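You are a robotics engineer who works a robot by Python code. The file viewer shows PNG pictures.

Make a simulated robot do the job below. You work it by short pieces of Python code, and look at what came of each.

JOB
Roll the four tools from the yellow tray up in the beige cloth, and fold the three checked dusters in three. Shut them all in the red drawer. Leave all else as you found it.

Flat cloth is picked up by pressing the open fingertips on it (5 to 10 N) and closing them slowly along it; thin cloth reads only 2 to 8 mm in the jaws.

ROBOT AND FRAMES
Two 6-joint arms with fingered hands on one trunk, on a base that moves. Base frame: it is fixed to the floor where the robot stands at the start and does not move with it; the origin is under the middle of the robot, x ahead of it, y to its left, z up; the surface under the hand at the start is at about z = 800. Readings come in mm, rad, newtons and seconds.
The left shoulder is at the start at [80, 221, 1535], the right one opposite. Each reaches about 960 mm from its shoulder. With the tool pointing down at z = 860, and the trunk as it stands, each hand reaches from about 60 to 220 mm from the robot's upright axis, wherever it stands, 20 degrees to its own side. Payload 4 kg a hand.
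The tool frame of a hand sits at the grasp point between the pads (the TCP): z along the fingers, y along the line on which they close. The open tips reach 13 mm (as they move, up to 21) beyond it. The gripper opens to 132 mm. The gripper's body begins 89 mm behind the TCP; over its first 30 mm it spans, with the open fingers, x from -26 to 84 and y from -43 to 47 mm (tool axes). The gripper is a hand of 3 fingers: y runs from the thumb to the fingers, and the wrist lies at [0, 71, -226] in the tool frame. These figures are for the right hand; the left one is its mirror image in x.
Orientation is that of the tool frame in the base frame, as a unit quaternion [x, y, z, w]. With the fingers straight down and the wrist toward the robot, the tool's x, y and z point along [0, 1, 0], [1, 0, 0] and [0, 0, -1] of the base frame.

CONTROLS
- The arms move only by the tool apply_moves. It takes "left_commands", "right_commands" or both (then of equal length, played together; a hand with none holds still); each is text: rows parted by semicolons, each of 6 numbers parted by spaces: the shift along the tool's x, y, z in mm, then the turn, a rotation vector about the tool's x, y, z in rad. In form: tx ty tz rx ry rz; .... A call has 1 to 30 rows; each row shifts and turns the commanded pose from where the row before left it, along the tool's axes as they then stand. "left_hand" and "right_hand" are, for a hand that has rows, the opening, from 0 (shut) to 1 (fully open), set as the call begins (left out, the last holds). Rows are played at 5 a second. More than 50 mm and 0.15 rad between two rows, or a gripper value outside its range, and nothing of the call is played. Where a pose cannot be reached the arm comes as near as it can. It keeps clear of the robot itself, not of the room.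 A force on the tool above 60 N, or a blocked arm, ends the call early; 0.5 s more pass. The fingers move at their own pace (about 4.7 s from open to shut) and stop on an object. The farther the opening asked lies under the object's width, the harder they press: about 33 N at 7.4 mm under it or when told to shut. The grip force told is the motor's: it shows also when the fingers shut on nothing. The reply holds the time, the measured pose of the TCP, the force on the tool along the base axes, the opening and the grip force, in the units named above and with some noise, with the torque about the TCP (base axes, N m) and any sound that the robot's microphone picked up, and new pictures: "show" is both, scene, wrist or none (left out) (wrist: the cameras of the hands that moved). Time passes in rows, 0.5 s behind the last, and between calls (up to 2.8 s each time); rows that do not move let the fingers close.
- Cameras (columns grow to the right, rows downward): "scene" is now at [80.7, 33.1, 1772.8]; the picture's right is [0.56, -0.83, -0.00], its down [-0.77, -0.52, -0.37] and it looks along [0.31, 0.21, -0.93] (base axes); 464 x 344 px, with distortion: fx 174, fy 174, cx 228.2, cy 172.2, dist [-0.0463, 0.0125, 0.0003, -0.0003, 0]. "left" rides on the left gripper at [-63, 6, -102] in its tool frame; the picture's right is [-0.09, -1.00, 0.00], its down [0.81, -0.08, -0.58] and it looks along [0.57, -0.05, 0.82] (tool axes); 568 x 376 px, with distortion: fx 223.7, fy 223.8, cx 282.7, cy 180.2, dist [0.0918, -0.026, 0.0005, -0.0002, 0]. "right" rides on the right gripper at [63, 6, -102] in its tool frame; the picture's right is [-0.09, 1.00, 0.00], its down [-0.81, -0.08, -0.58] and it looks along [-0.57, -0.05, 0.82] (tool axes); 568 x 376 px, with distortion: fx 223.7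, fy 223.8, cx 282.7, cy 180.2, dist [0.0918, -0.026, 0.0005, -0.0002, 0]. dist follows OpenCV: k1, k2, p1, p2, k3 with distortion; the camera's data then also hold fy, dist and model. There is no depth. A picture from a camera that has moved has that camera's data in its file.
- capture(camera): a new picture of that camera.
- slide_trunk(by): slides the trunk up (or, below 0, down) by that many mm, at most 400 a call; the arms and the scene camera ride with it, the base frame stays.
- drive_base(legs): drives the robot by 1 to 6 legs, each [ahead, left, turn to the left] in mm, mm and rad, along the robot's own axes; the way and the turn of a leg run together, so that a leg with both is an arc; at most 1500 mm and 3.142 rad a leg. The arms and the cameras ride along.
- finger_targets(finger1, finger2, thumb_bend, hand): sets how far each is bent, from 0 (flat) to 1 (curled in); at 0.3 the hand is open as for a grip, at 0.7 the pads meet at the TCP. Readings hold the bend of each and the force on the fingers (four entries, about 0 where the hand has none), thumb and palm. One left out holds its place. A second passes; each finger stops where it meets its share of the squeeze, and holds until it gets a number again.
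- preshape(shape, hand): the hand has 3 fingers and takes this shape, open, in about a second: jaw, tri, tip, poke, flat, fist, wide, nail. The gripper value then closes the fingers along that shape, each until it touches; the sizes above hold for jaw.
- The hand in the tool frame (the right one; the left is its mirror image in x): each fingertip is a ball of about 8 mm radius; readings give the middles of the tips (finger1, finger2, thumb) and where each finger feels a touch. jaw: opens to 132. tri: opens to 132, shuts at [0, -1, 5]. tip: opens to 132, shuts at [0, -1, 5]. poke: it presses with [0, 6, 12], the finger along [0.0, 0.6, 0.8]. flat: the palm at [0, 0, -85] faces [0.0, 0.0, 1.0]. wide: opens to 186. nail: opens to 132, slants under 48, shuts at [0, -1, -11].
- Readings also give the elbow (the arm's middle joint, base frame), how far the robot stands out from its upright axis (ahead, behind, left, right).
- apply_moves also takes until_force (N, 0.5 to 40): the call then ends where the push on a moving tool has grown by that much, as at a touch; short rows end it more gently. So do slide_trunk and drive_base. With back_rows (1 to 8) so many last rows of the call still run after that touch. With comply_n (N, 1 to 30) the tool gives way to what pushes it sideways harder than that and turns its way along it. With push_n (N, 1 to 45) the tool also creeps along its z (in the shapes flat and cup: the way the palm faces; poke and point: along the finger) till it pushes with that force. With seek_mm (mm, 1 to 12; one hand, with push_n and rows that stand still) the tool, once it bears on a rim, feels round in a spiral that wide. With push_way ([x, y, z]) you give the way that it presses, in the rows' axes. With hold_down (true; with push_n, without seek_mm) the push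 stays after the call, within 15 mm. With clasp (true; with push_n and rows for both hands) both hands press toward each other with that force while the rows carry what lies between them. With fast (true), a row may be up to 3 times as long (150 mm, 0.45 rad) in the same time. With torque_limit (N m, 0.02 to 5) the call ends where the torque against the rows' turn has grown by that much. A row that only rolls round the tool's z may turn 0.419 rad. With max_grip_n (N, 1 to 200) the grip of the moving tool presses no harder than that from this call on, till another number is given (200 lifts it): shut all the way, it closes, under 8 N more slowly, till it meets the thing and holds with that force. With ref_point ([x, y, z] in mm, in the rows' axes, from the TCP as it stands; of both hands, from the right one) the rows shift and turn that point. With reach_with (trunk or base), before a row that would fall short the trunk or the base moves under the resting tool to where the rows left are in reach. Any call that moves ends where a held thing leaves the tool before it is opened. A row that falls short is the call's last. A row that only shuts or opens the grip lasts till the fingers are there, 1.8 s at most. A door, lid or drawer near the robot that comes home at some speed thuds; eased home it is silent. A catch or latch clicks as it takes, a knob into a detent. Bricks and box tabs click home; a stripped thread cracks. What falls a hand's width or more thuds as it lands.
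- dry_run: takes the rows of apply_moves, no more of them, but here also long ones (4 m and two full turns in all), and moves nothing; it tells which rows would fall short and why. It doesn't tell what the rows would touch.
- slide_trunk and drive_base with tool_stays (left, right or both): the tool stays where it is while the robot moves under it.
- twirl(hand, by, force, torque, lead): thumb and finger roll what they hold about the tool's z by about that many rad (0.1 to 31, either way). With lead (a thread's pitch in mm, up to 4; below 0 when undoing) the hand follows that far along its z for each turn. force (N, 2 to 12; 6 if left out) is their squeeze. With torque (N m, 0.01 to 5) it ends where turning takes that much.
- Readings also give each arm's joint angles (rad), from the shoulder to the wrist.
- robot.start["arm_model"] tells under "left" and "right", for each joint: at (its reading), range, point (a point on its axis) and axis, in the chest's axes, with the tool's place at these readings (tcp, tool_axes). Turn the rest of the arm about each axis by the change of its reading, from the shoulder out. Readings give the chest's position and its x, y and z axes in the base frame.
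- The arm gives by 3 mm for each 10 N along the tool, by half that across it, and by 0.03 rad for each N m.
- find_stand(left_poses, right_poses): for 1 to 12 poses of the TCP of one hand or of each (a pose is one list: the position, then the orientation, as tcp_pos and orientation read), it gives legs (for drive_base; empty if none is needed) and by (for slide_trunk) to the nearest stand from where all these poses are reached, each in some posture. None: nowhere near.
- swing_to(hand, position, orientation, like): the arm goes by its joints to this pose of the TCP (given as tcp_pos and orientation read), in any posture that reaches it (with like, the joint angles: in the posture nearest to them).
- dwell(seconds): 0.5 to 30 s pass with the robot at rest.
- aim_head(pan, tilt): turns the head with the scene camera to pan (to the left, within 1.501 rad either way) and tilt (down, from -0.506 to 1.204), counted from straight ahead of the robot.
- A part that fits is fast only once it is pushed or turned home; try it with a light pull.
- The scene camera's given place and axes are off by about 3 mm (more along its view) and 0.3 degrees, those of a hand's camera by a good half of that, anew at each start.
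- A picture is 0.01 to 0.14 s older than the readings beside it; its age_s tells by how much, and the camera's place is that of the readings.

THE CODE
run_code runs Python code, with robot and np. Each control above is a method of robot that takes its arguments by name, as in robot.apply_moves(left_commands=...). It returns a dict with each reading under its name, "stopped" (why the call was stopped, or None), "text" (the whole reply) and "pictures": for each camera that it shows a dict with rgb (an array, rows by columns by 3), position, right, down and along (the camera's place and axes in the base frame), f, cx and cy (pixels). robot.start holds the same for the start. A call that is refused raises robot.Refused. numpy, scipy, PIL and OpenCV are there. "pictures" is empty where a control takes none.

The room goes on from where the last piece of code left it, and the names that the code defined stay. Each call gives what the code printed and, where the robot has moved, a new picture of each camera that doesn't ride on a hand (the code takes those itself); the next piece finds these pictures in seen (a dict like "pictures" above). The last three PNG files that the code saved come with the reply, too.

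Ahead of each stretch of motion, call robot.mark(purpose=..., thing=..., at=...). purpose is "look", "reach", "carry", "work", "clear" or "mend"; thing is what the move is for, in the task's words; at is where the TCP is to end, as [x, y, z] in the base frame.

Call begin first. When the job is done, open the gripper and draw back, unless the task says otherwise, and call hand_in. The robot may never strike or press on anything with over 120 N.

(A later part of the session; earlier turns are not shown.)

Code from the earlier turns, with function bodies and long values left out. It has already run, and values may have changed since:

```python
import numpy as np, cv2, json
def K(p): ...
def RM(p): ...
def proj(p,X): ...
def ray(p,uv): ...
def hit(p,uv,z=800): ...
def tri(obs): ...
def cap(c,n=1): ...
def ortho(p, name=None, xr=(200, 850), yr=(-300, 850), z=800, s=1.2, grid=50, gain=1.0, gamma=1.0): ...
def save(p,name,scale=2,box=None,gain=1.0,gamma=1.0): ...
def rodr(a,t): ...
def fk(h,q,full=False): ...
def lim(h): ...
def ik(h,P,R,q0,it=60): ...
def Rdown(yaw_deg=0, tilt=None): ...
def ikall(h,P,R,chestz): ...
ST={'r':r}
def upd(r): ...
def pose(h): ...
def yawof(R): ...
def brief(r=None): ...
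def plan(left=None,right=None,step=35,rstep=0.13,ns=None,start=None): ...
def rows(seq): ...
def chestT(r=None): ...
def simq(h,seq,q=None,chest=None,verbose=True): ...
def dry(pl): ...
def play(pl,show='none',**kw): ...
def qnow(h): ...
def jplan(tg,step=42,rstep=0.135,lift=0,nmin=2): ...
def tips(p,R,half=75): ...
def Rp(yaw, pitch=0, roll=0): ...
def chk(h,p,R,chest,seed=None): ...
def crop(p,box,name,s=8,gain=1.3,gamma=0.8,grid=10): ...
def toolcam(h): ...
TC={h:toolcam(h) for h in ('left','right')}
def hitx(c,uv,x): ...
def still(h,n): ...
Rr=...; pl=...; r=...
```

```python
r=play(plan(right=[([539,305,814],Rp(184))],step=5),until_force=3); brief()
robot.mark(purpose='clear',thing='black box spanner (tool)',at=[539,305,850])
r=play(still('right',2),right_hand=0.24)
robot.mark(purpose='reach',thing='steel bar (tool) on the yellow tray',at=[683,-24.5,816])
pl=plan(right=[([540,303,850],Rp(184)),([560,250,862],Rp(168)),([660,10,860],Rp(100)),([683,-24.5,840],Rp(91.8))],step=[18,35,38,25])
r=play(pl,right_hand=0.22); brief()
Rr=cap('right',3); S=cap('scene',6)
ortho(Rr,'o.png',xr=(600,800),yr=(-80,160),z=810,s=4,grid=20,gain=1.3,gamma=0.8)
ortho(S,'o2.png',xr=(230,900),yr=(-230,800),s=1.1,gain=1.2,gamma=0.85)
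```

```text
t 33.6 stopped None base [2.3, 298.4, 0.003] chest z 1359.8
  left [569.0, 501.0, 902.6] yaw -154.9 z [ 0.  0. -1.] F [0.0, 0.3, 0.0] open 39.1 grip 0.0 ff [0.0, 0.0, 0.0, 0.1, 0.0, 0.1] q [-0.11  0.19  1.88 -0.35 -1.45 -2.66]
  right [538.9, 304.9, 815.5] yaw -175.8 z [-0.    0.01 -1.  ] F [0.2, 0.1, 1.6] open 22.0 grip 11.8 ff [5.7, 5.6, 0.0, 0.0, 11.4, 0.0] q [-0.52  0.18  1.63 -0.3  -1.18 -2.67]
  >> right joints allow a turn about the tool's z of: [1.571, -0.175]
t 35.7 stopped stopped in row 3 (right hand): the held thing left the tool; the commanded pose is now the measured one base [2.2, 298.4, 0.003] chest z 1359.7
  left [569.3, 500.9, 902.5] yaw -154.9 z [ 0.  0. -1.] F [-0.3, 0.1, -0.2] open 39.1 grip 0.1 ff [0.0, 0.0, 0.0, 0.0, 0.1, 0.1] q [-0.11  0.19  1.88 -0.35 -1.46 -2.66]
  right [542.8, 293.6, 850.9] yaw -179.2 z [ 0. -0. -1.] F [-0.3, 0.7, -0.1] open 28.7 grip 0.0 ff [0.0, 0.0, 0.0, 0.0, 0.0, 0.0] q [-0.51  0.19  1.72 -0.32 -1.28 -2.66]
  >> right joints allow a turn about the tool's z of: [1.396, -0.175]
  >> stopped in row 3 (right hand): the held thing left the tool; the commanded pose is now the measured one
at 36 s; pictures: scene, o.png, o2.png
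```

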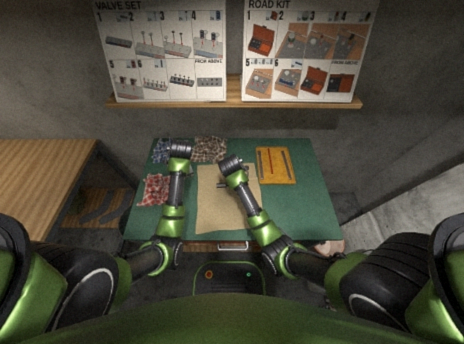

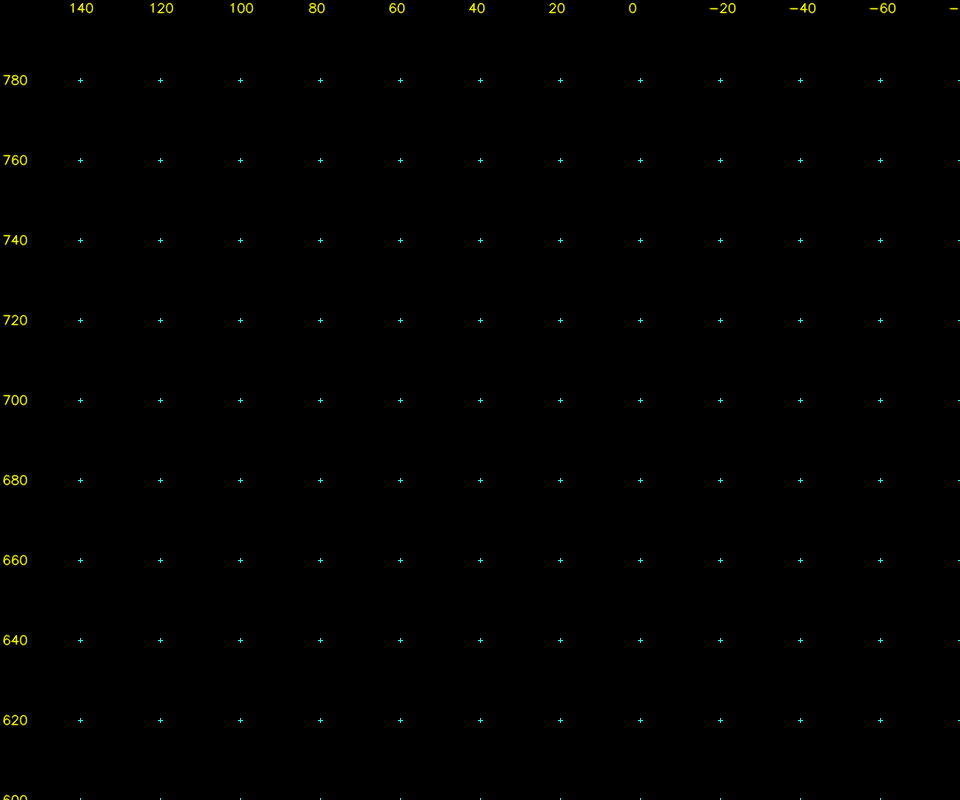

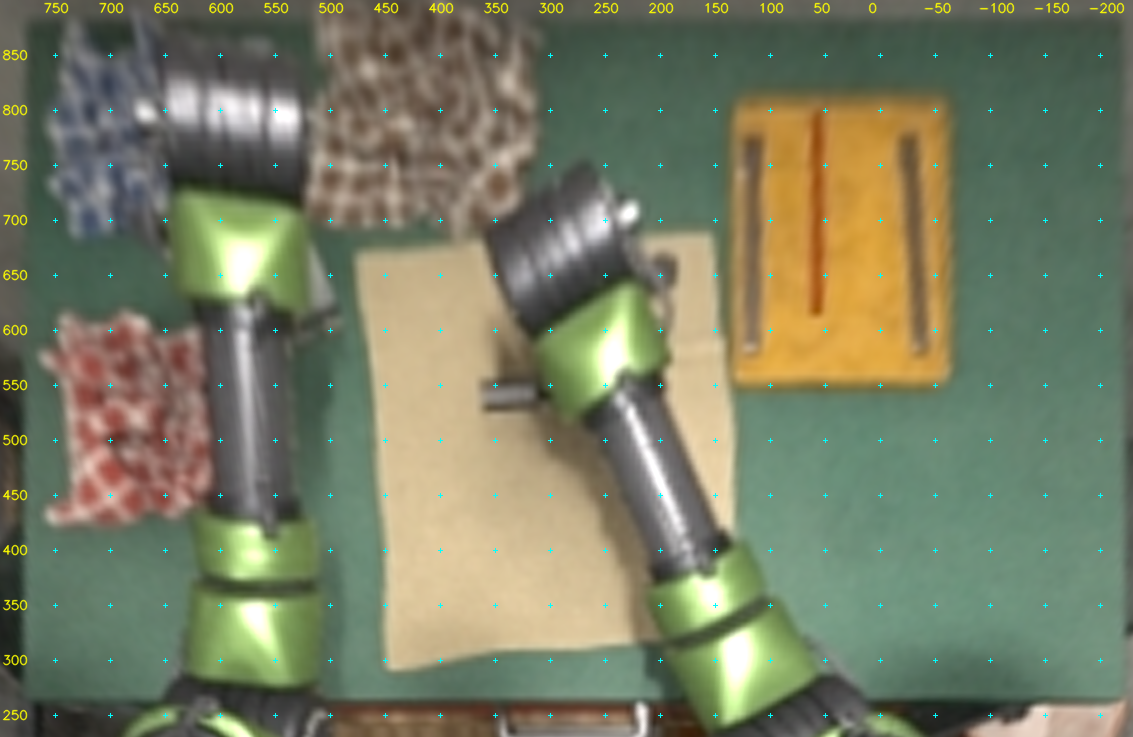

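```python
ortho(Rr,'o2.png',xr=(440,700),yr=(180,480),z=812,s=3,grid=20,gain=1.3,gamma=0.8)
pl=plan(right=[([560,250,862],Rp(168)),([660,10,860],Rp(100)),([683,-24.5,840],Rp(91.8))],step=[35,38,25])
r=play(pl); brief()
Rr=cap('right',3)
ortho(Rr,'o.png',xr=(600,800),yr=(-80,160),z=810,s=4,grid=20,gain=1.3,gamma=0.8)
```

```text
t 39.1 stopped None base [2.3, 298.4, 0.003] chest z 1359.7
  left [569.1, 500.4, 902.7] yaw -154.9 z [ 0.  0. -1.] F [-0.1, -0.2, -0.2] open 39.1 grip 0.1 ff [0.0, 0.0, 0.1, 0.1, 0.1, 0.0] q [-0.11  0.18  1.89 -0.35 -1.46 -2.66]
  right [683.0, -25.2, 840.0] yaw 91.9 z [-0.  0. -1.] F [0.0, -0.1, 0.2] open 29.3 grip 0.2 ff [0.1, 0.1, 0.0, 0.0, 0.1, 0.0] q [ 0.05  0.64  1.   -0.69 -1.57 -1.68]
  >> right joints allow a turn about the tool's z of: [0.873, -1.222]
at 39 s; pictures: scene, o2.png, o.png
```

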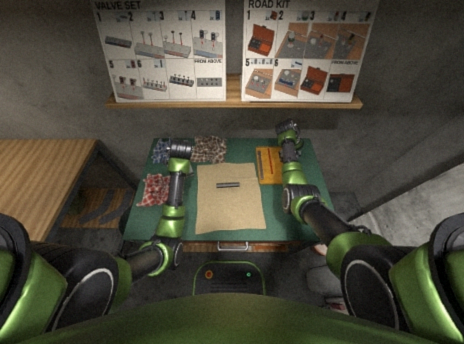

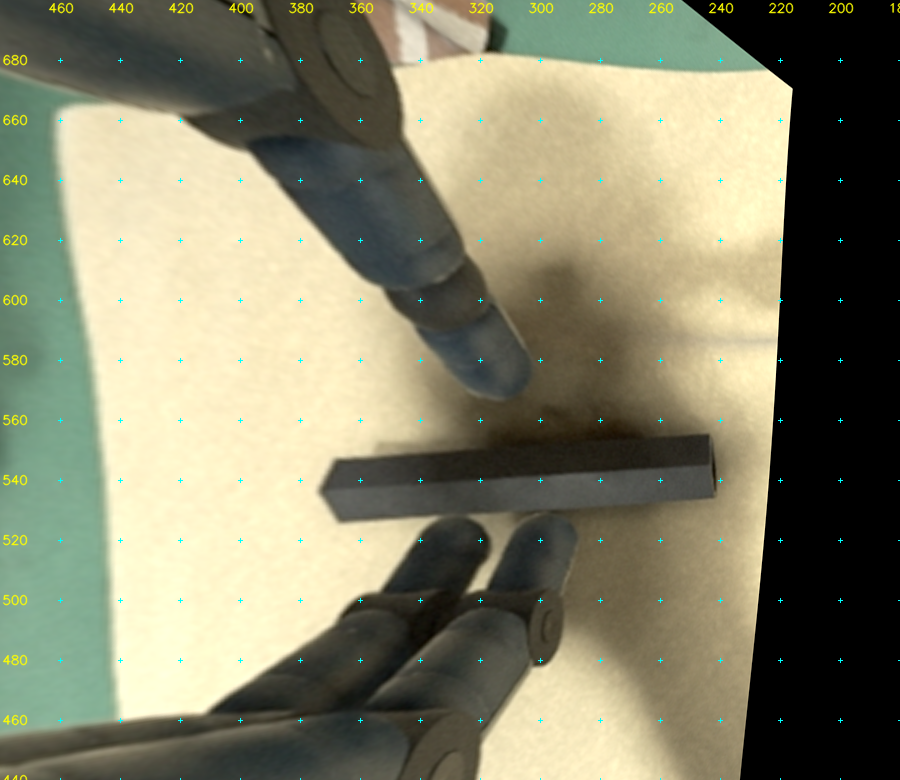

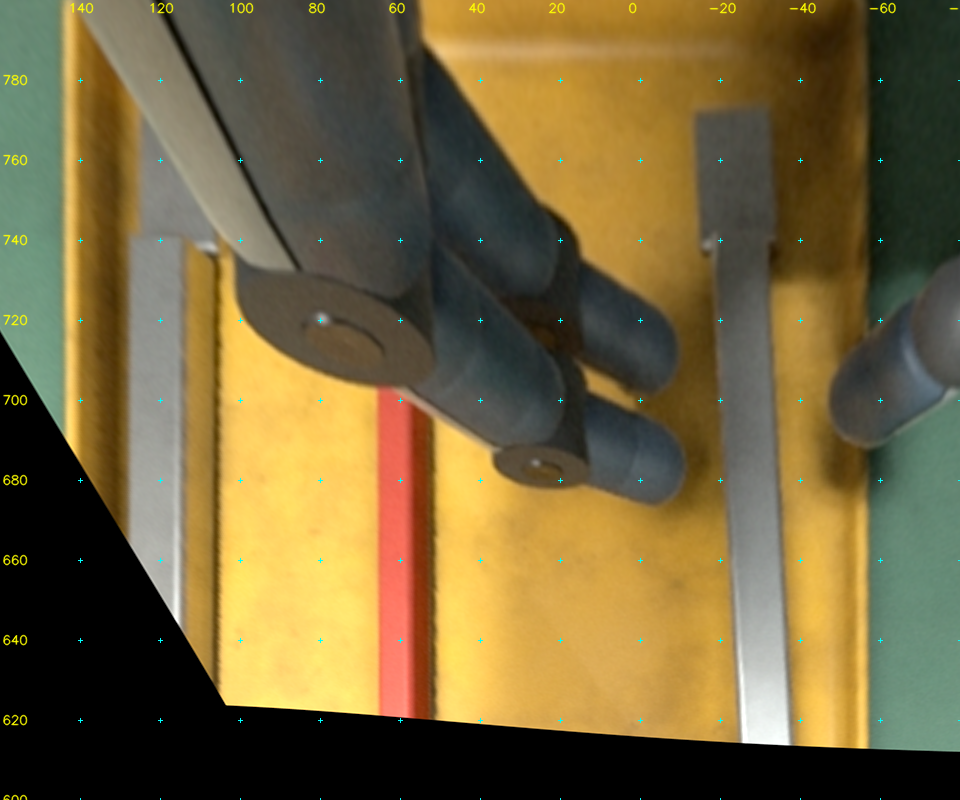

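```python
r=play(plan(right=[([672,-22.7,830],Rp(93)),([672,-22.7,816],Rp(93))],step=[8,4]),right_hand=0.16,until_force=4); brief()
r=play(still('right',3),right_hand=0.0,max_grip_n=14); brief()
Rr=cap('right',3); save(Rr,'r.png')
```

```text
t 41.4 stopped stopped in row 6 (right hand): the force on the tool changed by as much as was asked; the commanded pose now lies on the row's line, as far along as the tool got base [2.3, 298.4, 0.003] chest z 1359.7
  left [569.4, 500.8, 902.6] yaw -154.9 z [ 0.  0. -1.] F [0.0, 0.1, -0.5] open 39.1 grip 0.1 ff [0.0, 0.1, 0.0, 0.0, 0.0, 0.0] q [-0.11  0.18  1.89 -0.35 -1.46 -2.66]
  right [673.2, -21.4, 819.3] yaw 92.9 z [-0.  0. -1.] F [0.2, 2.7, 0.6] open 20.3 grip 0.0 ff [0.0, 0.1, 0.1, 0.1, 2.4, 0.1] q [ 0.05  0.6   1.   -0.69 -1.53 -1.67]
  >> right joints allow a turn about the tool's z of: [0.873, -1.222]
  >> stopped in row 6 (right hand): the force on the tool changed by as much as was asked; the commanded pose now lies on the row's line, as far along as the tool got
t 43.2 stopped None base [2.2, 298.4, 0.003] chest z 1359.8
  left [568.9, 500.8, 902.6] yaw -154.9 z [ 0.  0. -1.] F [-0.2, 0.0, -0.2] open 39.1 grip 0.0 ff [0.1, 0.0, 0.1, 0.1, 0.0, 0.0] q [-0.11  0.18  1.89 -0.35 -1.45 -2.66]
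  right [672.7, -22.3, 822.7] yaw 92.9 z [ 0.  0. -1.] F [-0.5, 0.9, 6.9] open 8.1 grip 13.1 ff [5.0, 4.9, 0.0, 0.1, 8.4, 0.0] q [ 0.05  0.6   1.01 -0.69 -1.54 -1.67]
  >> right joints allow a turn about the tool's z of: [0.873, -1.222]
at 43 s; pictures: scene, r.png
```

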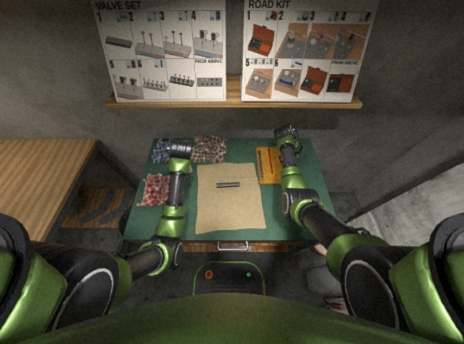

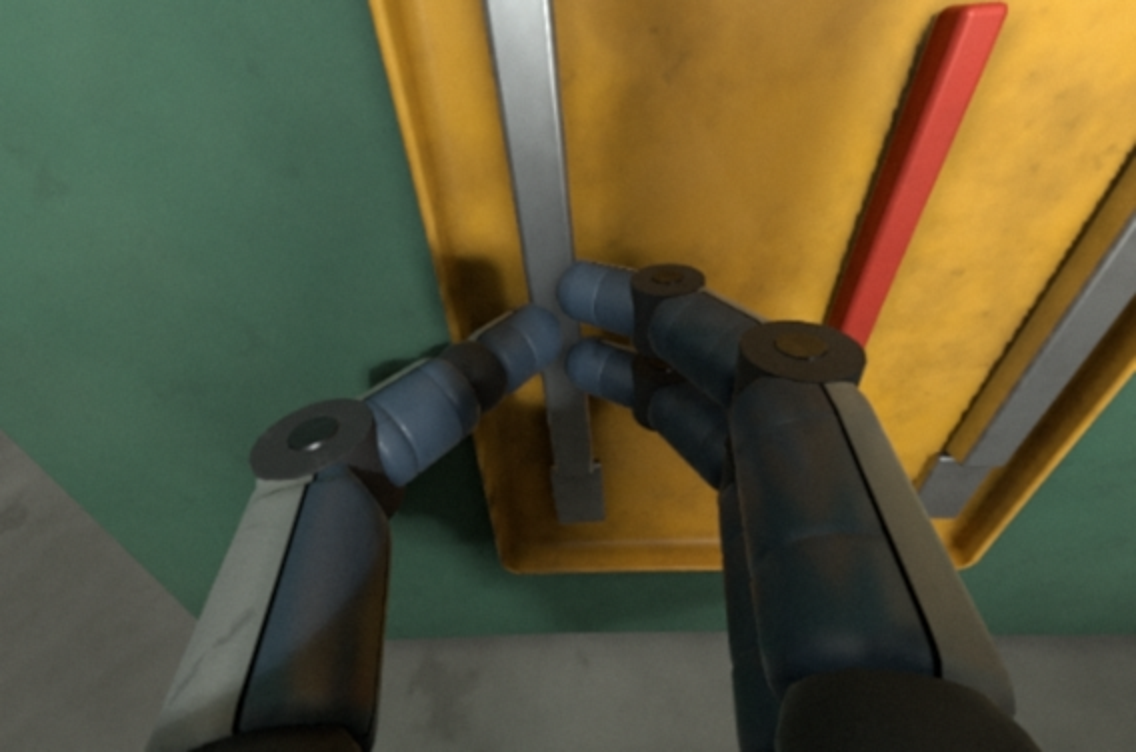

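```python
robot.mark(purpose='mend',thing='steel chisel (tool)',at=[672,-21,816])
r=play(plan(right=[([672.5,-21.5,822],Rp(93))],ns=[2]),right_hand=0.135); 
r=play(plan(right=[([672.5,-21,814.5],Rp(93))],step=3),until_force=4); brief()
r=play(still('right',3),right_hand=0.0,max_grip_n=12); brief()
Rr=cap('right',3); save(Rr,'r.png'); print(r['right_fingertips'])
```

```text
t 46.1 stopped stopped in row 2 (right hand): the force on the tool changed by as much as was asked; the commanded pose now lies on the row's line, as far along as the tool got base [2.3, 298.4, 0.003] chest z 1359.7
  left [569.6, 500.6, 902.5] yaw -154.9 z [ 0.  0. -1.] F [-0.5, -0.1, -0.1] open 39.1 grip 0.1 ff [0.0, 0.0, 0.1, 0.0, 0.0, 0.1] q [-0.11  0.18  1.89 -0.35 -1.46 -2.66]
  right [672.6, -21.4, 818.9] yaw 92.9 z [ 0.  0. -1.] F [0.3, 1.5, 1.1] open 17.7 grip 0.0 ff [0.0, 0.1, 0.0, 0.1, 1.6, 0.0] q [ 0.05  0.6   1.01 -0.7  -1.53 -1.67]
  >> right joints allow a turn about the tool's z of: [0.873, -1.222]
  >> stopped in row 2 (right hand): the force on the tool changed by as much as was asked; the commanded pose now lies on the row's line, as far along as the tool got
t 47.5 stopped None base [2.3, 298.4, 0.003] chest z 1359.8
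  left [569.2, 500.5, 902.7] yaw -154.9 z [ 0.  0. -1.] F [-0.4, 0.0, -0.2] open 39.1 grip 0.1 ff [0.1, 0.1, 0.0, 0.0, 0.0, 0.0] q [-0.11  0.18  1.89 -0.35 -1.46 -2.66]
  right [672.5, -21.8, 819.0] yaw 92.9 z [-0.  0. -1.] F [0.3, 0.2, 0.5] open 9.0 grip 12.0 ff [6.2, 5.4, 0.0, 0.0, 10.9, 0.1] q [ 0.05  0.6   1.01 -0.69 -1.53 -1.67]
  >> right joints allow a turn about the tool's z of: [0.873, -1.222]
[[12.0, 12.0, 5.2], [-11.4, 12.4, 4.7], [0.2, -13.8, 4.6]]
at 48 s; pictures: scene, r.png
```

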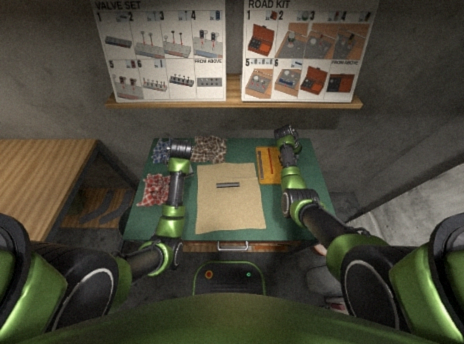

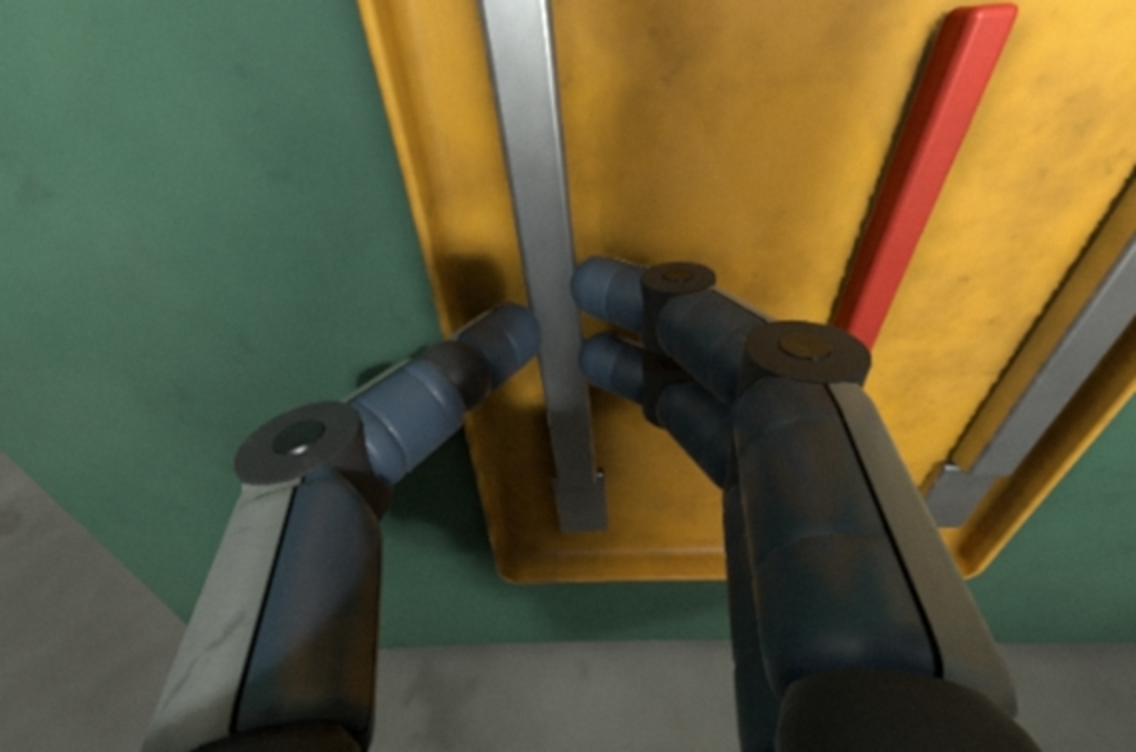

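```python
robot.mark(purpose='carry',thing='steel chisel (tool)',at=[578,305,816])
r=play(plan(right=[([672,-20,845],Rp(93))],step=8)); brief()
if not r['stopped'] and r['right_ft_force'][2]<-0.4:
    pl=plan(right=[([655,40,862],Rp(108)),([592,260,860],Rp(172)),([578,303,838],Rp(184))],step=[28,32,22])
    r=play(pl); brief()
Rr=cap('right',3); save(Rr,'r.png')
```

```text
t 48.9 stopped None base [2.3, 298.4, 0.003] chest z 1359.7
  left [569.3, 500.4, 902.6] yaw -154.9 z [ 0.  0. -1.] F [-0.4, -0.3, 0.0] open 39.1 grip 0.1 ff [0.0, 0.0, 0.0, 0.0, 0.0, 0.0] q [-0.11  0.18  1.89 -0.35 -1.46 -2.66]
  right [671.7, -19.4, 844.3] yaw 93.2 z [-0. -0. -1.] F [0.2, 0.1, -1.7] open 6.4 grip 12.0 ff [3.3, 3.2, 0.0, 0.0, 6.0, 0.0] q [ 0.04  0.59  1.09 -0.7  -1.6  -1.72]
  >> right joints allow a turn about the tool's z of: [1.222, -1.222]
t 52.4 stopped None base [2.3, 298.4, 0.003] chest z 1359.8
  left [569.2, 501.2, 902.5] yaw -154.9 z [ 0.  0. -1.] F [-0.4, -0.3, -0.4] open 39.1 grip 0.2 ff [0.0, 0.1, 0.0, 0.0, 0.0, 0.0] q [-0.11  0.18  1.89 -0.35 -1.46 -2.66]
  right [577.8, 303.3, 838.7] yaw -176.0 z [ 0.   -0.01 -1.  ] F [0.5, -0.1, -1.5] open 6.4 grip 12.8 ff [3.3, 3.1, 0.1, 0.1, 6.1, 0.0] q [-0.48  0.28  1.57 -0.29 -1.2  -2.71]
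  >> right joints allow a turn about the tool's z of: [1.571, -0.175]
at 52 s; pictures: scene, r.png
```

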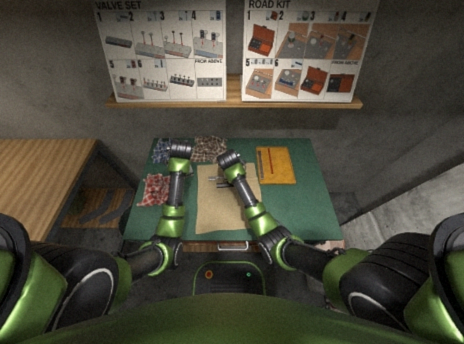

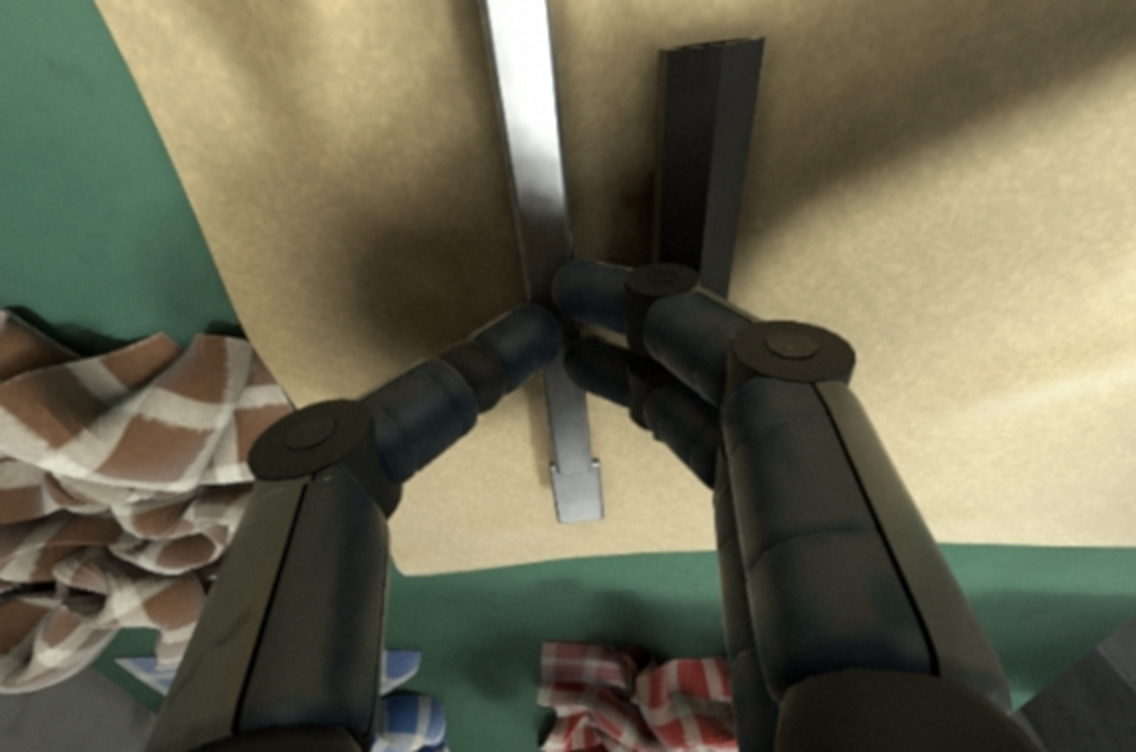

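```python
r=play(plan(right=[([579,303,813],Rp(184))],step=5),until_force=3); brief()
robot.mark(purpose='clear',thing='steel chisel (tool)',at=[579,303,850])
r=play(still('right',2),right_hand=0.16)
robot.mark(purpose='reach',thing='red stick (tool) on the yellow tray',at=[700,59,817])
pl=plan(right=[([581,301,850],Rp(184)),([595,260,862],Rp(168)),([680,85,860],Rp(100)),([700,59,840],Rp(90.3))],step=[18,35,38,25])
simq('right',pl['right'])
r=play(pl); brief()
Rr=cap('right',3); S=cap('scene',6)
ortho(Rr,'o.png',xr=(600,820),yr=(-80,160),z=812,s=4,grid=20,gain=1.3,gamma=0.8)
ortho(S,'o2.png',xr=(400,750),yr=(100,520),s=2.2,z=808,gain=1.2,gamma=0.85)
```

```text
t 54.2 stopped stopped in row 6 (right hand): the force on the tool changed by as much as was asked; the commanded pose now lies on the row's line, as far along as the tool got base [2.3, 298.4, 0.003] chest z 1359.7
  left [569.6, 501.1, 902.4] yaw -154.9 z [ 0.  0. -1.] F [-0.3, -0.2, -0.1] open 39.1 grip 0.0 ff [0.0, 0.0, 0.0, 0.1, 0.0, 0.1] q [-0.11  0.19  1.88 -0.35 -1.46 -2.66]
  right [579.1, 303.4, 821.1] yaw -176.1 z [ 0.  0. -1.] F [-0.4, -0.3, 0.2] open 6.7 grip 12.2 ff [4.9, 3.1, 0.0, 0.0, 6.9, 0.0] q [-0.48  0.27  1.52 -0.28 -1.15 -2.7 ]
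  >> right joints allow a turn about the tool's z of: [1.745, -0.175]
  >> stopped in row 6 (right hand): the force on the tool changed by as much as was asked; the commanded pose now lies on the row's line, as far along as the tool got
right rows 17 worst err 0.3 min margin 0.27 end q [-0.09  0.74  0.82 -0.7  -1.61 -1.5 ]
t 59.3 stopped None base [2.3, 298.4, 0.003] chest z 1359.7
  left [569.1, 500.7, 902.6] yaw -154.9 z [ 0.  0. -1.] F [-0.7, -0.2, 0.0] open 39.1 grip 0.1 ff [0.0, 0.1, 0.0, 0.0, 0.0, 0.0] q [-0.11  0.18  1.89 -0.35 -1.46 -2.66]
  right [700.7, 58.8, 838.9] yaw 90.5 z [-0.01  0.   -1.  ] F [0.0, 0.1, 0.4] open 19.7 grip 0.0 ff [0.1, 0.0, 0.0, 0.0, 0.0, 0.1] q [-0.09  0.73  0.83 -0.7  -1.62 -1.51]
  >> right joints allow a turn about the tool's z of: [0.524, -1.396]
at 59 s; pictures: scene, o.png, o2.png
```

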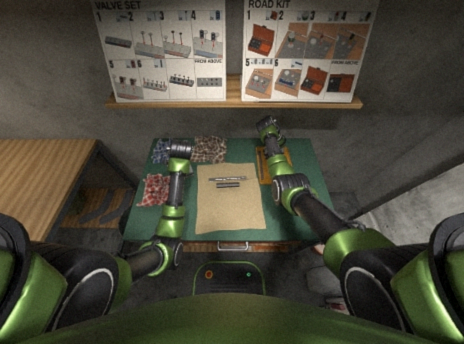

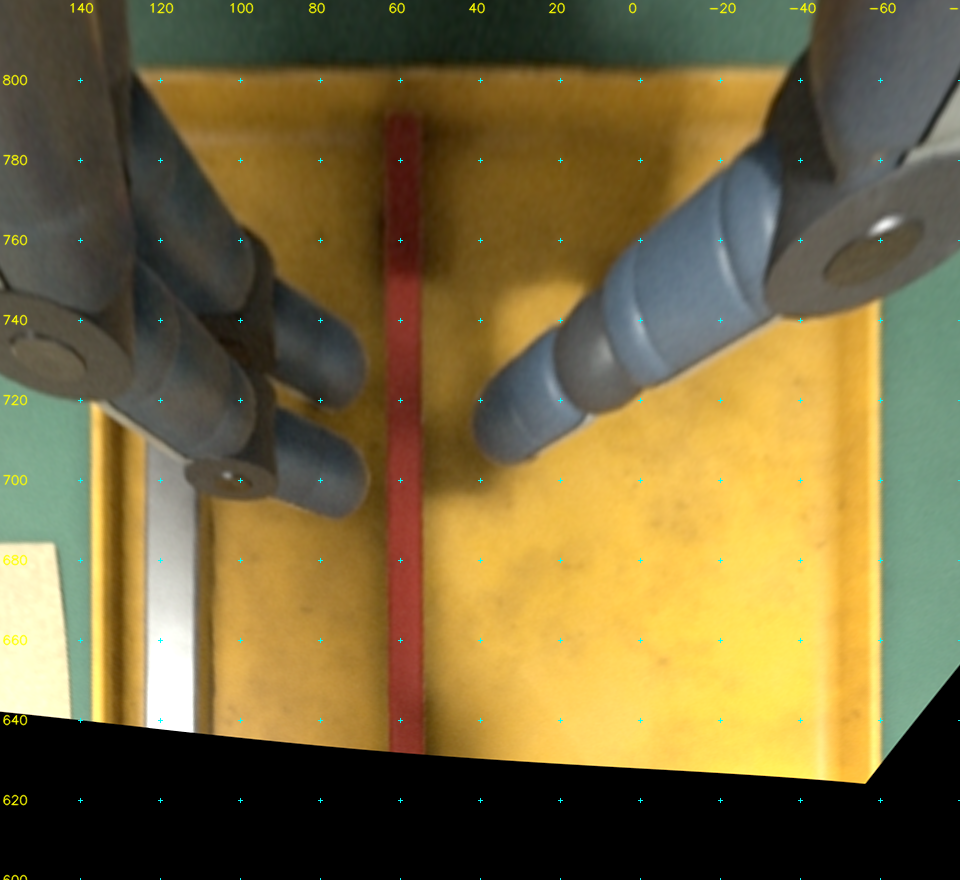

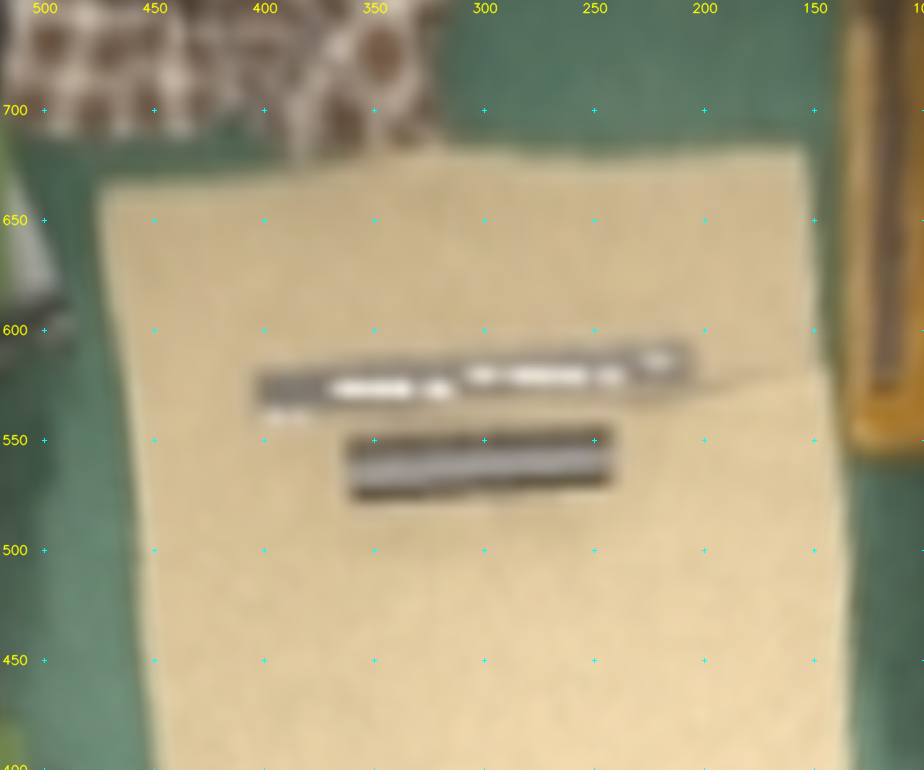

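```python
r=play(plan(right=[([702,59,825],Rp(90.3)),([702,59,813],Rp(90.3))],step=[8,4]),until_force=3); brief()
r=play(still('right',3),right_hand=0.0,max_grip_n=8); brief()
robot.mark(purpose='carry',thing='red stick (tool)',at=[565,303,826])
r=play(plan(right=[([701,60,845],Rp(90.3))],step=10)); brief()
Rr=cap('right',3); save(Rr,'r.png')
```

```text
t 61.1 stopped stopped in row 5 (right hand): the force on the tool changed by as much as was asked; the commanded pose now lies on the row's line, as far along as the tool got base [2.3, 298.4, 0.003] chest z 1359.7
  left [569.7, 500.6, 902.4] yaw -154.9 z [ 0.  0. -1.] F [-0.5, -0.3, 0.2] open 39.1 grip 0.1 ff [0.1, 0.0, 0.0, 0.0, 0.0, 0.1] q [-0.11  0.18  1.89 -0.35 -1.46 -2.66]
  right [702.9, 59.0, 818.9] yaw 90.5 z [-0.  0. -1.] F [0.6, 0.3, 1.3] open 20.3 grip 0.1 ff [0.0, 0.0, 0.1, 0.1, 0.8, 0.1] q [-0.09  0.75  0.75 -0.7  -1.56 -1.46]
  >> right joints allow a turn about the tool's z of: [0.349, -1.396]
  >> stopped in row 5 (right hand): the force on the tool changed by as much as was asked; the commanded pose now lies on the row's line, as far along as the tool got
t 63.5 stopped None base [2.3, 298.4, 0.003] chest z 1359.8
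  left [569.2, 500.7, 902.6] yaw -154.9 z [ 0.  0. -1.] F [-0.2, -0.3, 0.1] open 39.1 grip 0.1 ff [0.0, 0.0, 0.1, 0.0, 0.0, 0.0] q [-0.11  0.18  1.89 -0.35 -1.46 -2.66]
  right [701.8, 59.0, 818.7] yaw 90.5 z [-0.  0. -1.] F [0.4, 0.1, 1.0] open 4.9 grip 8.0 ff [4.7, 4.1, 0.0, 0.0, 8.0, 0.1] q [-0.09  0.74  0.75 -0.7  -1.56 -1.46]
  >> right joints allow a turn about the tool's z of: [0.349, -1.396]
t 64.4 stopped stopped in row 3 (right hand): the held thing left the tool; the commanded pose is now the measured one base [2.3, 298.4, 0.003] chest z 1359.8
  left [569.2, 500.7, 902.5] yaw -154.9 z [ 0.  0. -1.] F [-0.2, -0.5, 0.0] open 39.1 grip 0.0 ff [0.0, 0.0, 0.0, 0.1, 0.0, 0.0] q [-0.11  0.18  1.89 -0.35 -1.46 -2.66]
  right [700.1, 60.0, 845.2] yaw 90.0 z [ 0.   -0.01 -1.  ] F [0.4, 0.3, -0.1] open 0.0 grip 5.2 ff [0.1, 0.0, 0.0, 0.0, 0.1, 0.1] q [-0.09  0.72  0.87 -0.7  -1.64 -1.51]
  >> right joints allow a turn about the tool's z of: [0.524, -1.396]
  >> stopped in row 3 (right hand): the held thing left the tool; the commanded pose is now the measured one
at 64 s; pictures: scene, r.png
```

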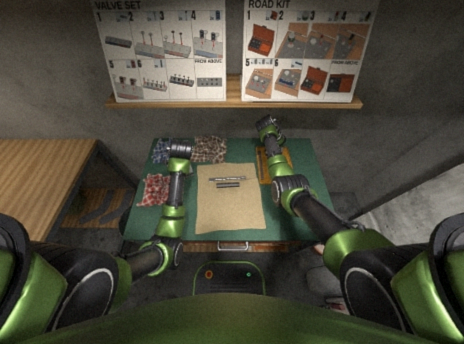

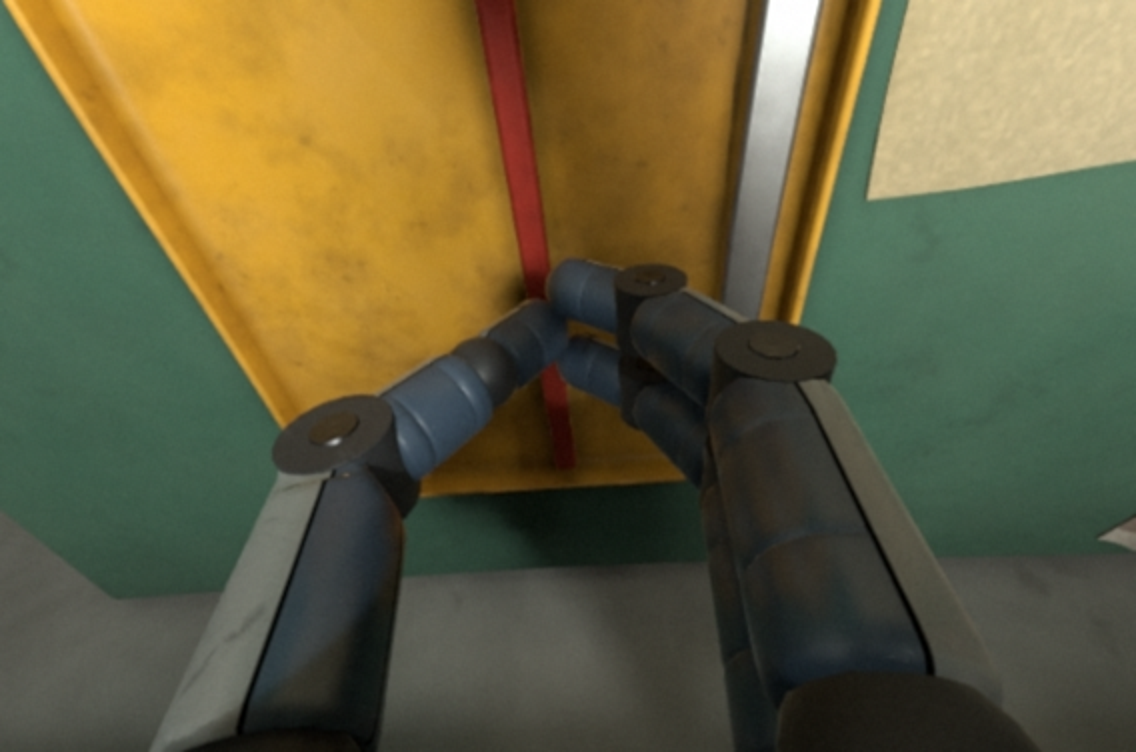

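```python
robot.mark(purpose='mend',thing='red stick (tool)',at=[702,59,803])
print(np.round(hit(Rr,[(247,2),(281.5,232)],812.5),1))
r=upd(robot.preshape(shape='nail',hand='right'))
r=play(plan(right=[([702,59,826],Rp(90.3))],ns=[12]),right_hand=0.14); brief()
Rr=cap('right',3)
ortho(Rr,'o.png',xr=(600,820),yr=(-40,160),z=812.5,s=4,grid=20,gain=1.3,gamma=0.8); print(r['right_fingertips'])
```

```text
[[631.3  49.8 812.5]
 [787.1  50.7 812.5]]
t 68.4 stopped None base [2.3, 298.4, 0.003] chest z 1359.8
  left [569.2, 500.7, 902.6] yaw -154.9 z [ 0.  0. -1.] F [-0.2, -0.4, 0.1] open 39.1 grip 0.0 ff [0.1, 0.0, 0.0, 0.0, 0.1, 0.0] q [-0.11  0.18  1.89 -0.35 -1.46 -2.66]
  right [701.6, 58.7, 825.9] yaw 90.5 z [-0.  0. -1.] F [-0.2, 0.2, 0.1] open 17.7 grip 0.1 ff [0.0, 0.0, 0.0, 0.0, 0.1, 0.0] q [-0.09  0.74  0.78 -0.7  -1.58 -1.48]
  >> right joints allow a turn about the tool's z of: [0.349, -1.396]
[[12.0, 17.5, -11.3], [-12.3, 16.7, -10.0], [-0.2, -18.4, -12.0]]
at 68 s; pictures: scene, o.png
```

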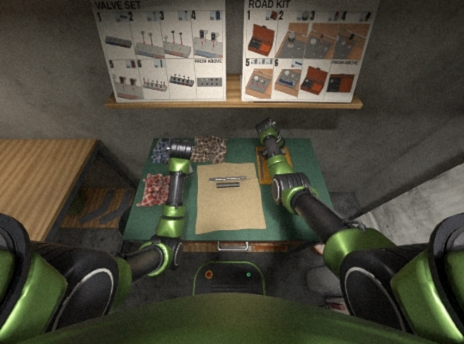

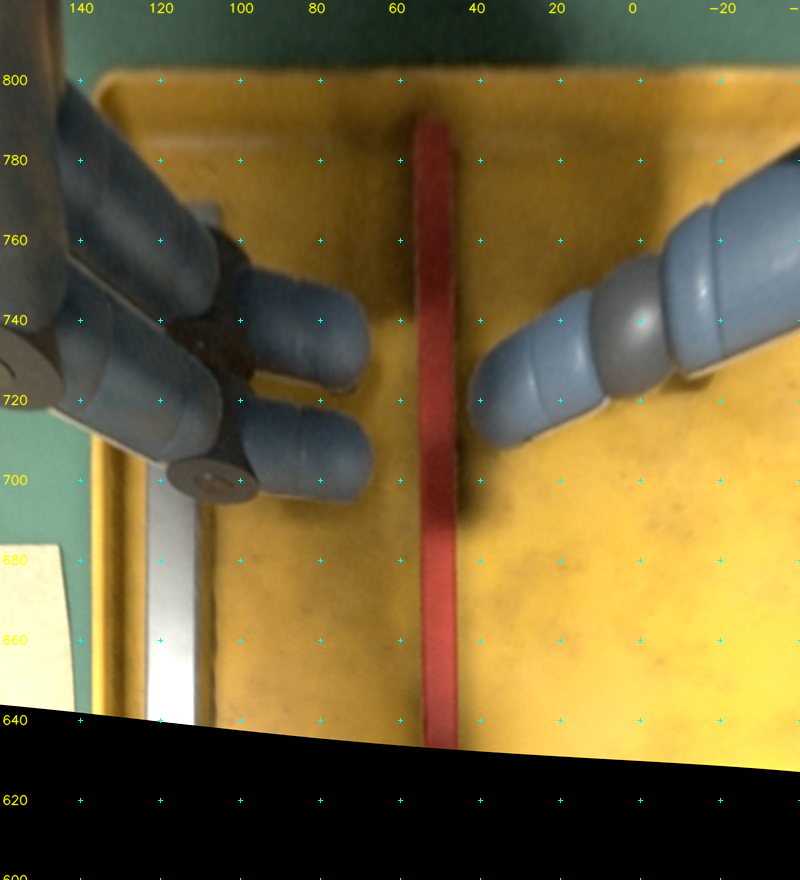

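```python
r=play(plan(right=[([702,51,818],Rp(90.7)),([702,51,797],Rp(90.7))],step=[8,4]),until_force=3); brief()
r=play(still('right',4),right_hand=0.0,max_grip_n=5,push_n=3); brief(); print(r['right_fingertips'])
robot.mark(purpose='carry',thing='red stick (tool)',at=[565,303,818])
p,R=pose('right')
r=play(plan(right=[(p+[0,0,32],Rp(90.7))],step=8)); brief()
Rr=cap('right',3); save(Rr,'r.png')
```

```text
t 70.7 stopped stopped in row 8 (right hand): the force on the tool changed by as much as was asked; the commanded pose now lies on the row's line, as far along as the tool got base [2.3, 298.4, 0.003] chest z 1359.7
  left [569.6, 500.7, 902.5] yaw -154.9 z [ 0.  0. -1.] F [-0.6, -0.2, 0.0] open 39.1 grip 0.0 ff [0.0, 0.0, 0.1, 0.1, 0.0, 0.0] q [-0.11  0.18  1.89 -0.35 -1.46 -2.66]
  right [702.0, 50.8, 802.6] yaw 90.5 z [-0.  0. -1.] F [0.3, 0.4, 1.4] open 18.3 grip 0.1 ff [0.0, 0.1, 0.0, 0.1, 0.6, 0.0] q [-0.07  0.76  0.67 -0.7  -1.51 -1.43]
  >> right joints allow a turn about the tool's z of: [0.175, -1.396]
  >> stopped in row 8 (right hand): the force on the tool changed by as much as was asked; the commanded pose now lies on the row's line, as far along as the tool got
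t 72.2 stopped None base [2.3, 298.4, 0.003] chest z 1359.8
  left [569.0, 500.7, 902.8] yaw -154.9 z [ 0.  0. -1.] F [-0.5, -0.2, -0.1] open 39.1 grip 0.2 ff [0.1, 0.0, 0.0, 0.1, 0.0, 0.0] q [-0.11  0.18  1.89 -0.35 -1.46 -2.66]
  right [702.2, 50.9, 802.2] yaw 90.5 z [-0.  0. -1.] F [-0.3, 0.0, 2.9] open 4.9 grip 4.9 ff [3.0, 3.0, 0.0, 0.1, 7.5, 0.0] q [-0.07  0.77  0.66 -0.7  -1.5  -1.43]
  >> right joints allow a turn about the tool's z of: [0.175, -1.396]
[[12.4, 11.3, -10.9], [-12.0, 10.8, -11.3], [0.5, -11.1, -12.6]]
t 73.4 stopped None base [2.3, 298.4, 0.003] chest z 1359.7
  left [569.3, 500.6, 902.5] yaw -154.9 z [ 0.  0. -1.] F [-0.3, -0.4, 0.2] open 39.1 grip 0.0 ff [0.1, 0.1, 0.0, 0.0, 0.1, 0.1] q [-0.11  0.18  1.89 -0.35 -1.46 -2.66]
  right [701.7, 51.0, 832.4] yaw 90.9 z [ 0.01 -0.   -1.  ] F [-0.1, -0.1, -1.3] open 4.6 grip 5.7 ff [2.7, 2.6, 0.1, 0.0, 4.9, 0.0] q [-0.08  0.72  0.83 -0.7  -1.59 -1.51]
  >> right joints allow a turn about the tool's z of: [0.524, -1.396]
at 73 s; pictures: scene, r.png
```

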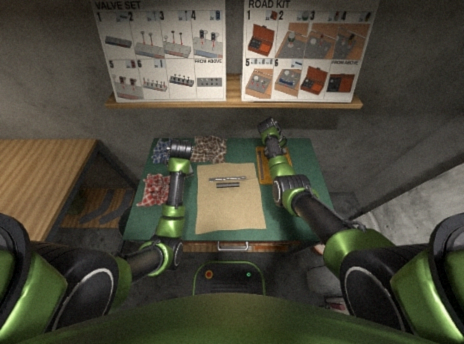

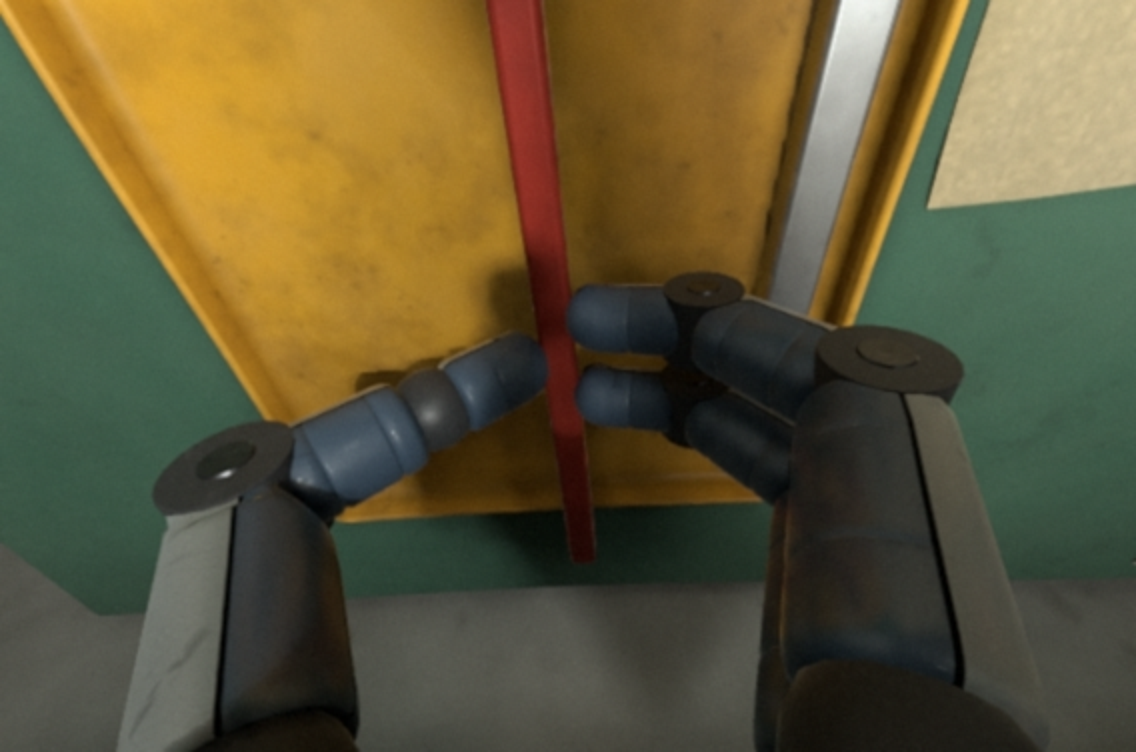

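```python
pl=plan(right=[([680,90,848],Rp(104)),([585,260,848],Rp(172)),([566,303,828],Rp(184))],step=[26,32,22])
r=play(pl); brief()
if not r['stopped']:
    r=play(plan(right=[([566.5,303,808],Rp(184))],step=5),until_force=3); brief()
    Rr=cap('right',3); save(Rr,'r.png')
```

```text
t 76.9 stopped None base [2.3, 298.4, 0.003] chest z 1359.8
  left [569.2, 501.1, 902.5] yaw -154.9 z [ 0.  0. -1.] F [0.1, -0.1, 0.1] open 39.1 grip 0.0 ff [0.0, 0.0, 0.1, 0.1, 0.0, 0.1] q [-0.11  0.19  1.89 -0.35 -1.46 -2.66]
  right [566.6, 303.5, 828.4] yaw -176.3 z [-0.  0. -1.] F [0.2, -0.4, -1.2] open 4.6 grip 4.6 ff [2.6, 2.6, 0.1, 0.1, 4.9, 0.1] q [-0.49  0.25  1.58 -0.29 -1.19 -2.7 ]
  >> right joints allow a turn about the tool's z of: [1.571, -0.175]
t 78.5 stopped stopped in row 5 (right hand): the force on the tool changed by as much as was asked; the commanded pose now lies on the row's line, as far along as the tool got base [2.3, 298.4, 0.003] chest z 1359.7
  left [569.6, 501.0, 902.4] yaw -154.9 z [ 0.  0. -1.] F [-0.5, -0.1, -0.2] open 39.1 grip 0.1 ff [0.0, 0.0, 0.0, 0.0, 0.0, 0.1] q [-0.11  0.19  1.88 -0.35 -1.46 -2.66]
  right [566.3, 303.6, 815.8] yaw -175.8 z [ 0. -0. -1.] F [0.2, 0.1, 0.4] open 3.5 grip 5.2 ff [0.0, 0.1, 0.0, 0.0, 0.0, 0.1] q [-0.49  0.24  1.55 -0.3  -1.15 -2.69]
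  >> right joints allow a turn about the tool's z of: [1.745, -0.175]
  >> stopped in row 5 (right hand): the force on the tool changed by as much as was asked; the commanded pose now lies on the row's line, as far along as the tool got
at 79 s; pictures: scene, r.png
```

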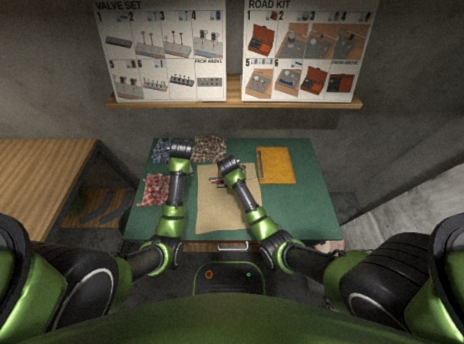

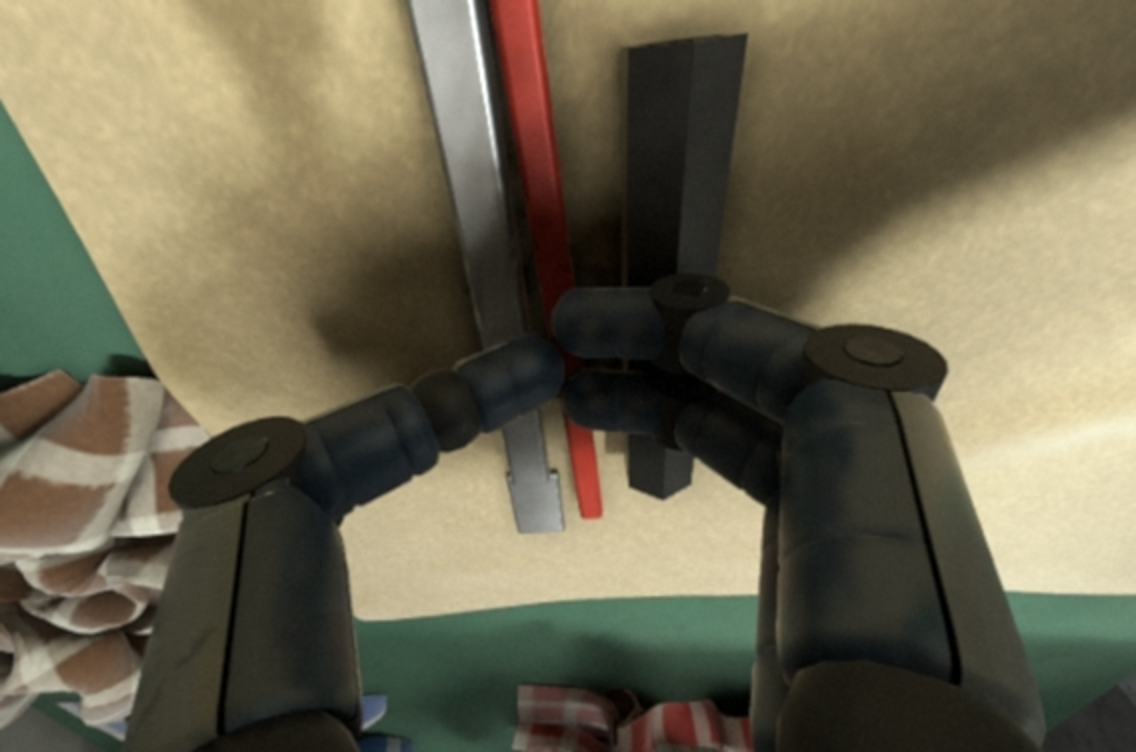

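```python
robot.mark(purpose='reach',thing='second steel chisel (tool) on the yellow tray',at=[670,101,812])
pl=plan(right=[([568,301,842],Rp(184)),([590,260,850],Rp(166)),([655,125,848],Rp(102)),([670,101,828],Rp(90))],step=[16,35,38,25])
simq('right',pl['right'])
r=play(pl,right_hand=0.17); brief()
Rr=cap('right',3); S=cap('scene',6)
ortho(Rr,'o.png',xr=(580,820),yr=(20,200),z=815,s=4,grid=20,gain=1.3,gamma=0.8); print(r['right_fingertips'])
ortho(S,'o2.png',xr=(400,750),yr=(100,520),s=2.2,z=808,gain=1.2,gamma=0.85)
```

```text
right rows 16 worst err 0.2 min margin 0.29 end q [-0.16  0.64  0.96 -0.69 -1.7  -1.47]
t 82.8 stopped None base [2.2, 298.4, 0.003] chest z 1359.8
  left [569.0, 500.8, 902.6] yaw -154.9 z [ 0.  0. -1.] F [0.1, 0.0, 0.0] open 39.1 grip 0.0 ff [0.0, 0.0, 0.1, 0.1, 0.0, 0.0] q [-0.11  0.18  1.89 -0.35 -1.46 -2.66]
  right [670.1, 100.2, 828.7] yaw 89.8 z [ 0.  0. -1.] F [0.2, 0.4, -0.2] open 22.3 grip 0.1 ff [0.0, 0.0, 0.1, 0.1, 0.2, 0.0] q [-0.16  0.63  0.99 -0.69 -1.71 -1.48]
  >> right joints allow a turn about the tool's z of: [1.047, -1.396]
[[12.3, 19.6, -10.7], [-11.8, 18.6, -11.6], [0.4, -19.3, -12.0]]
at 83 s; pictures: scene, o.png, o2.png
```

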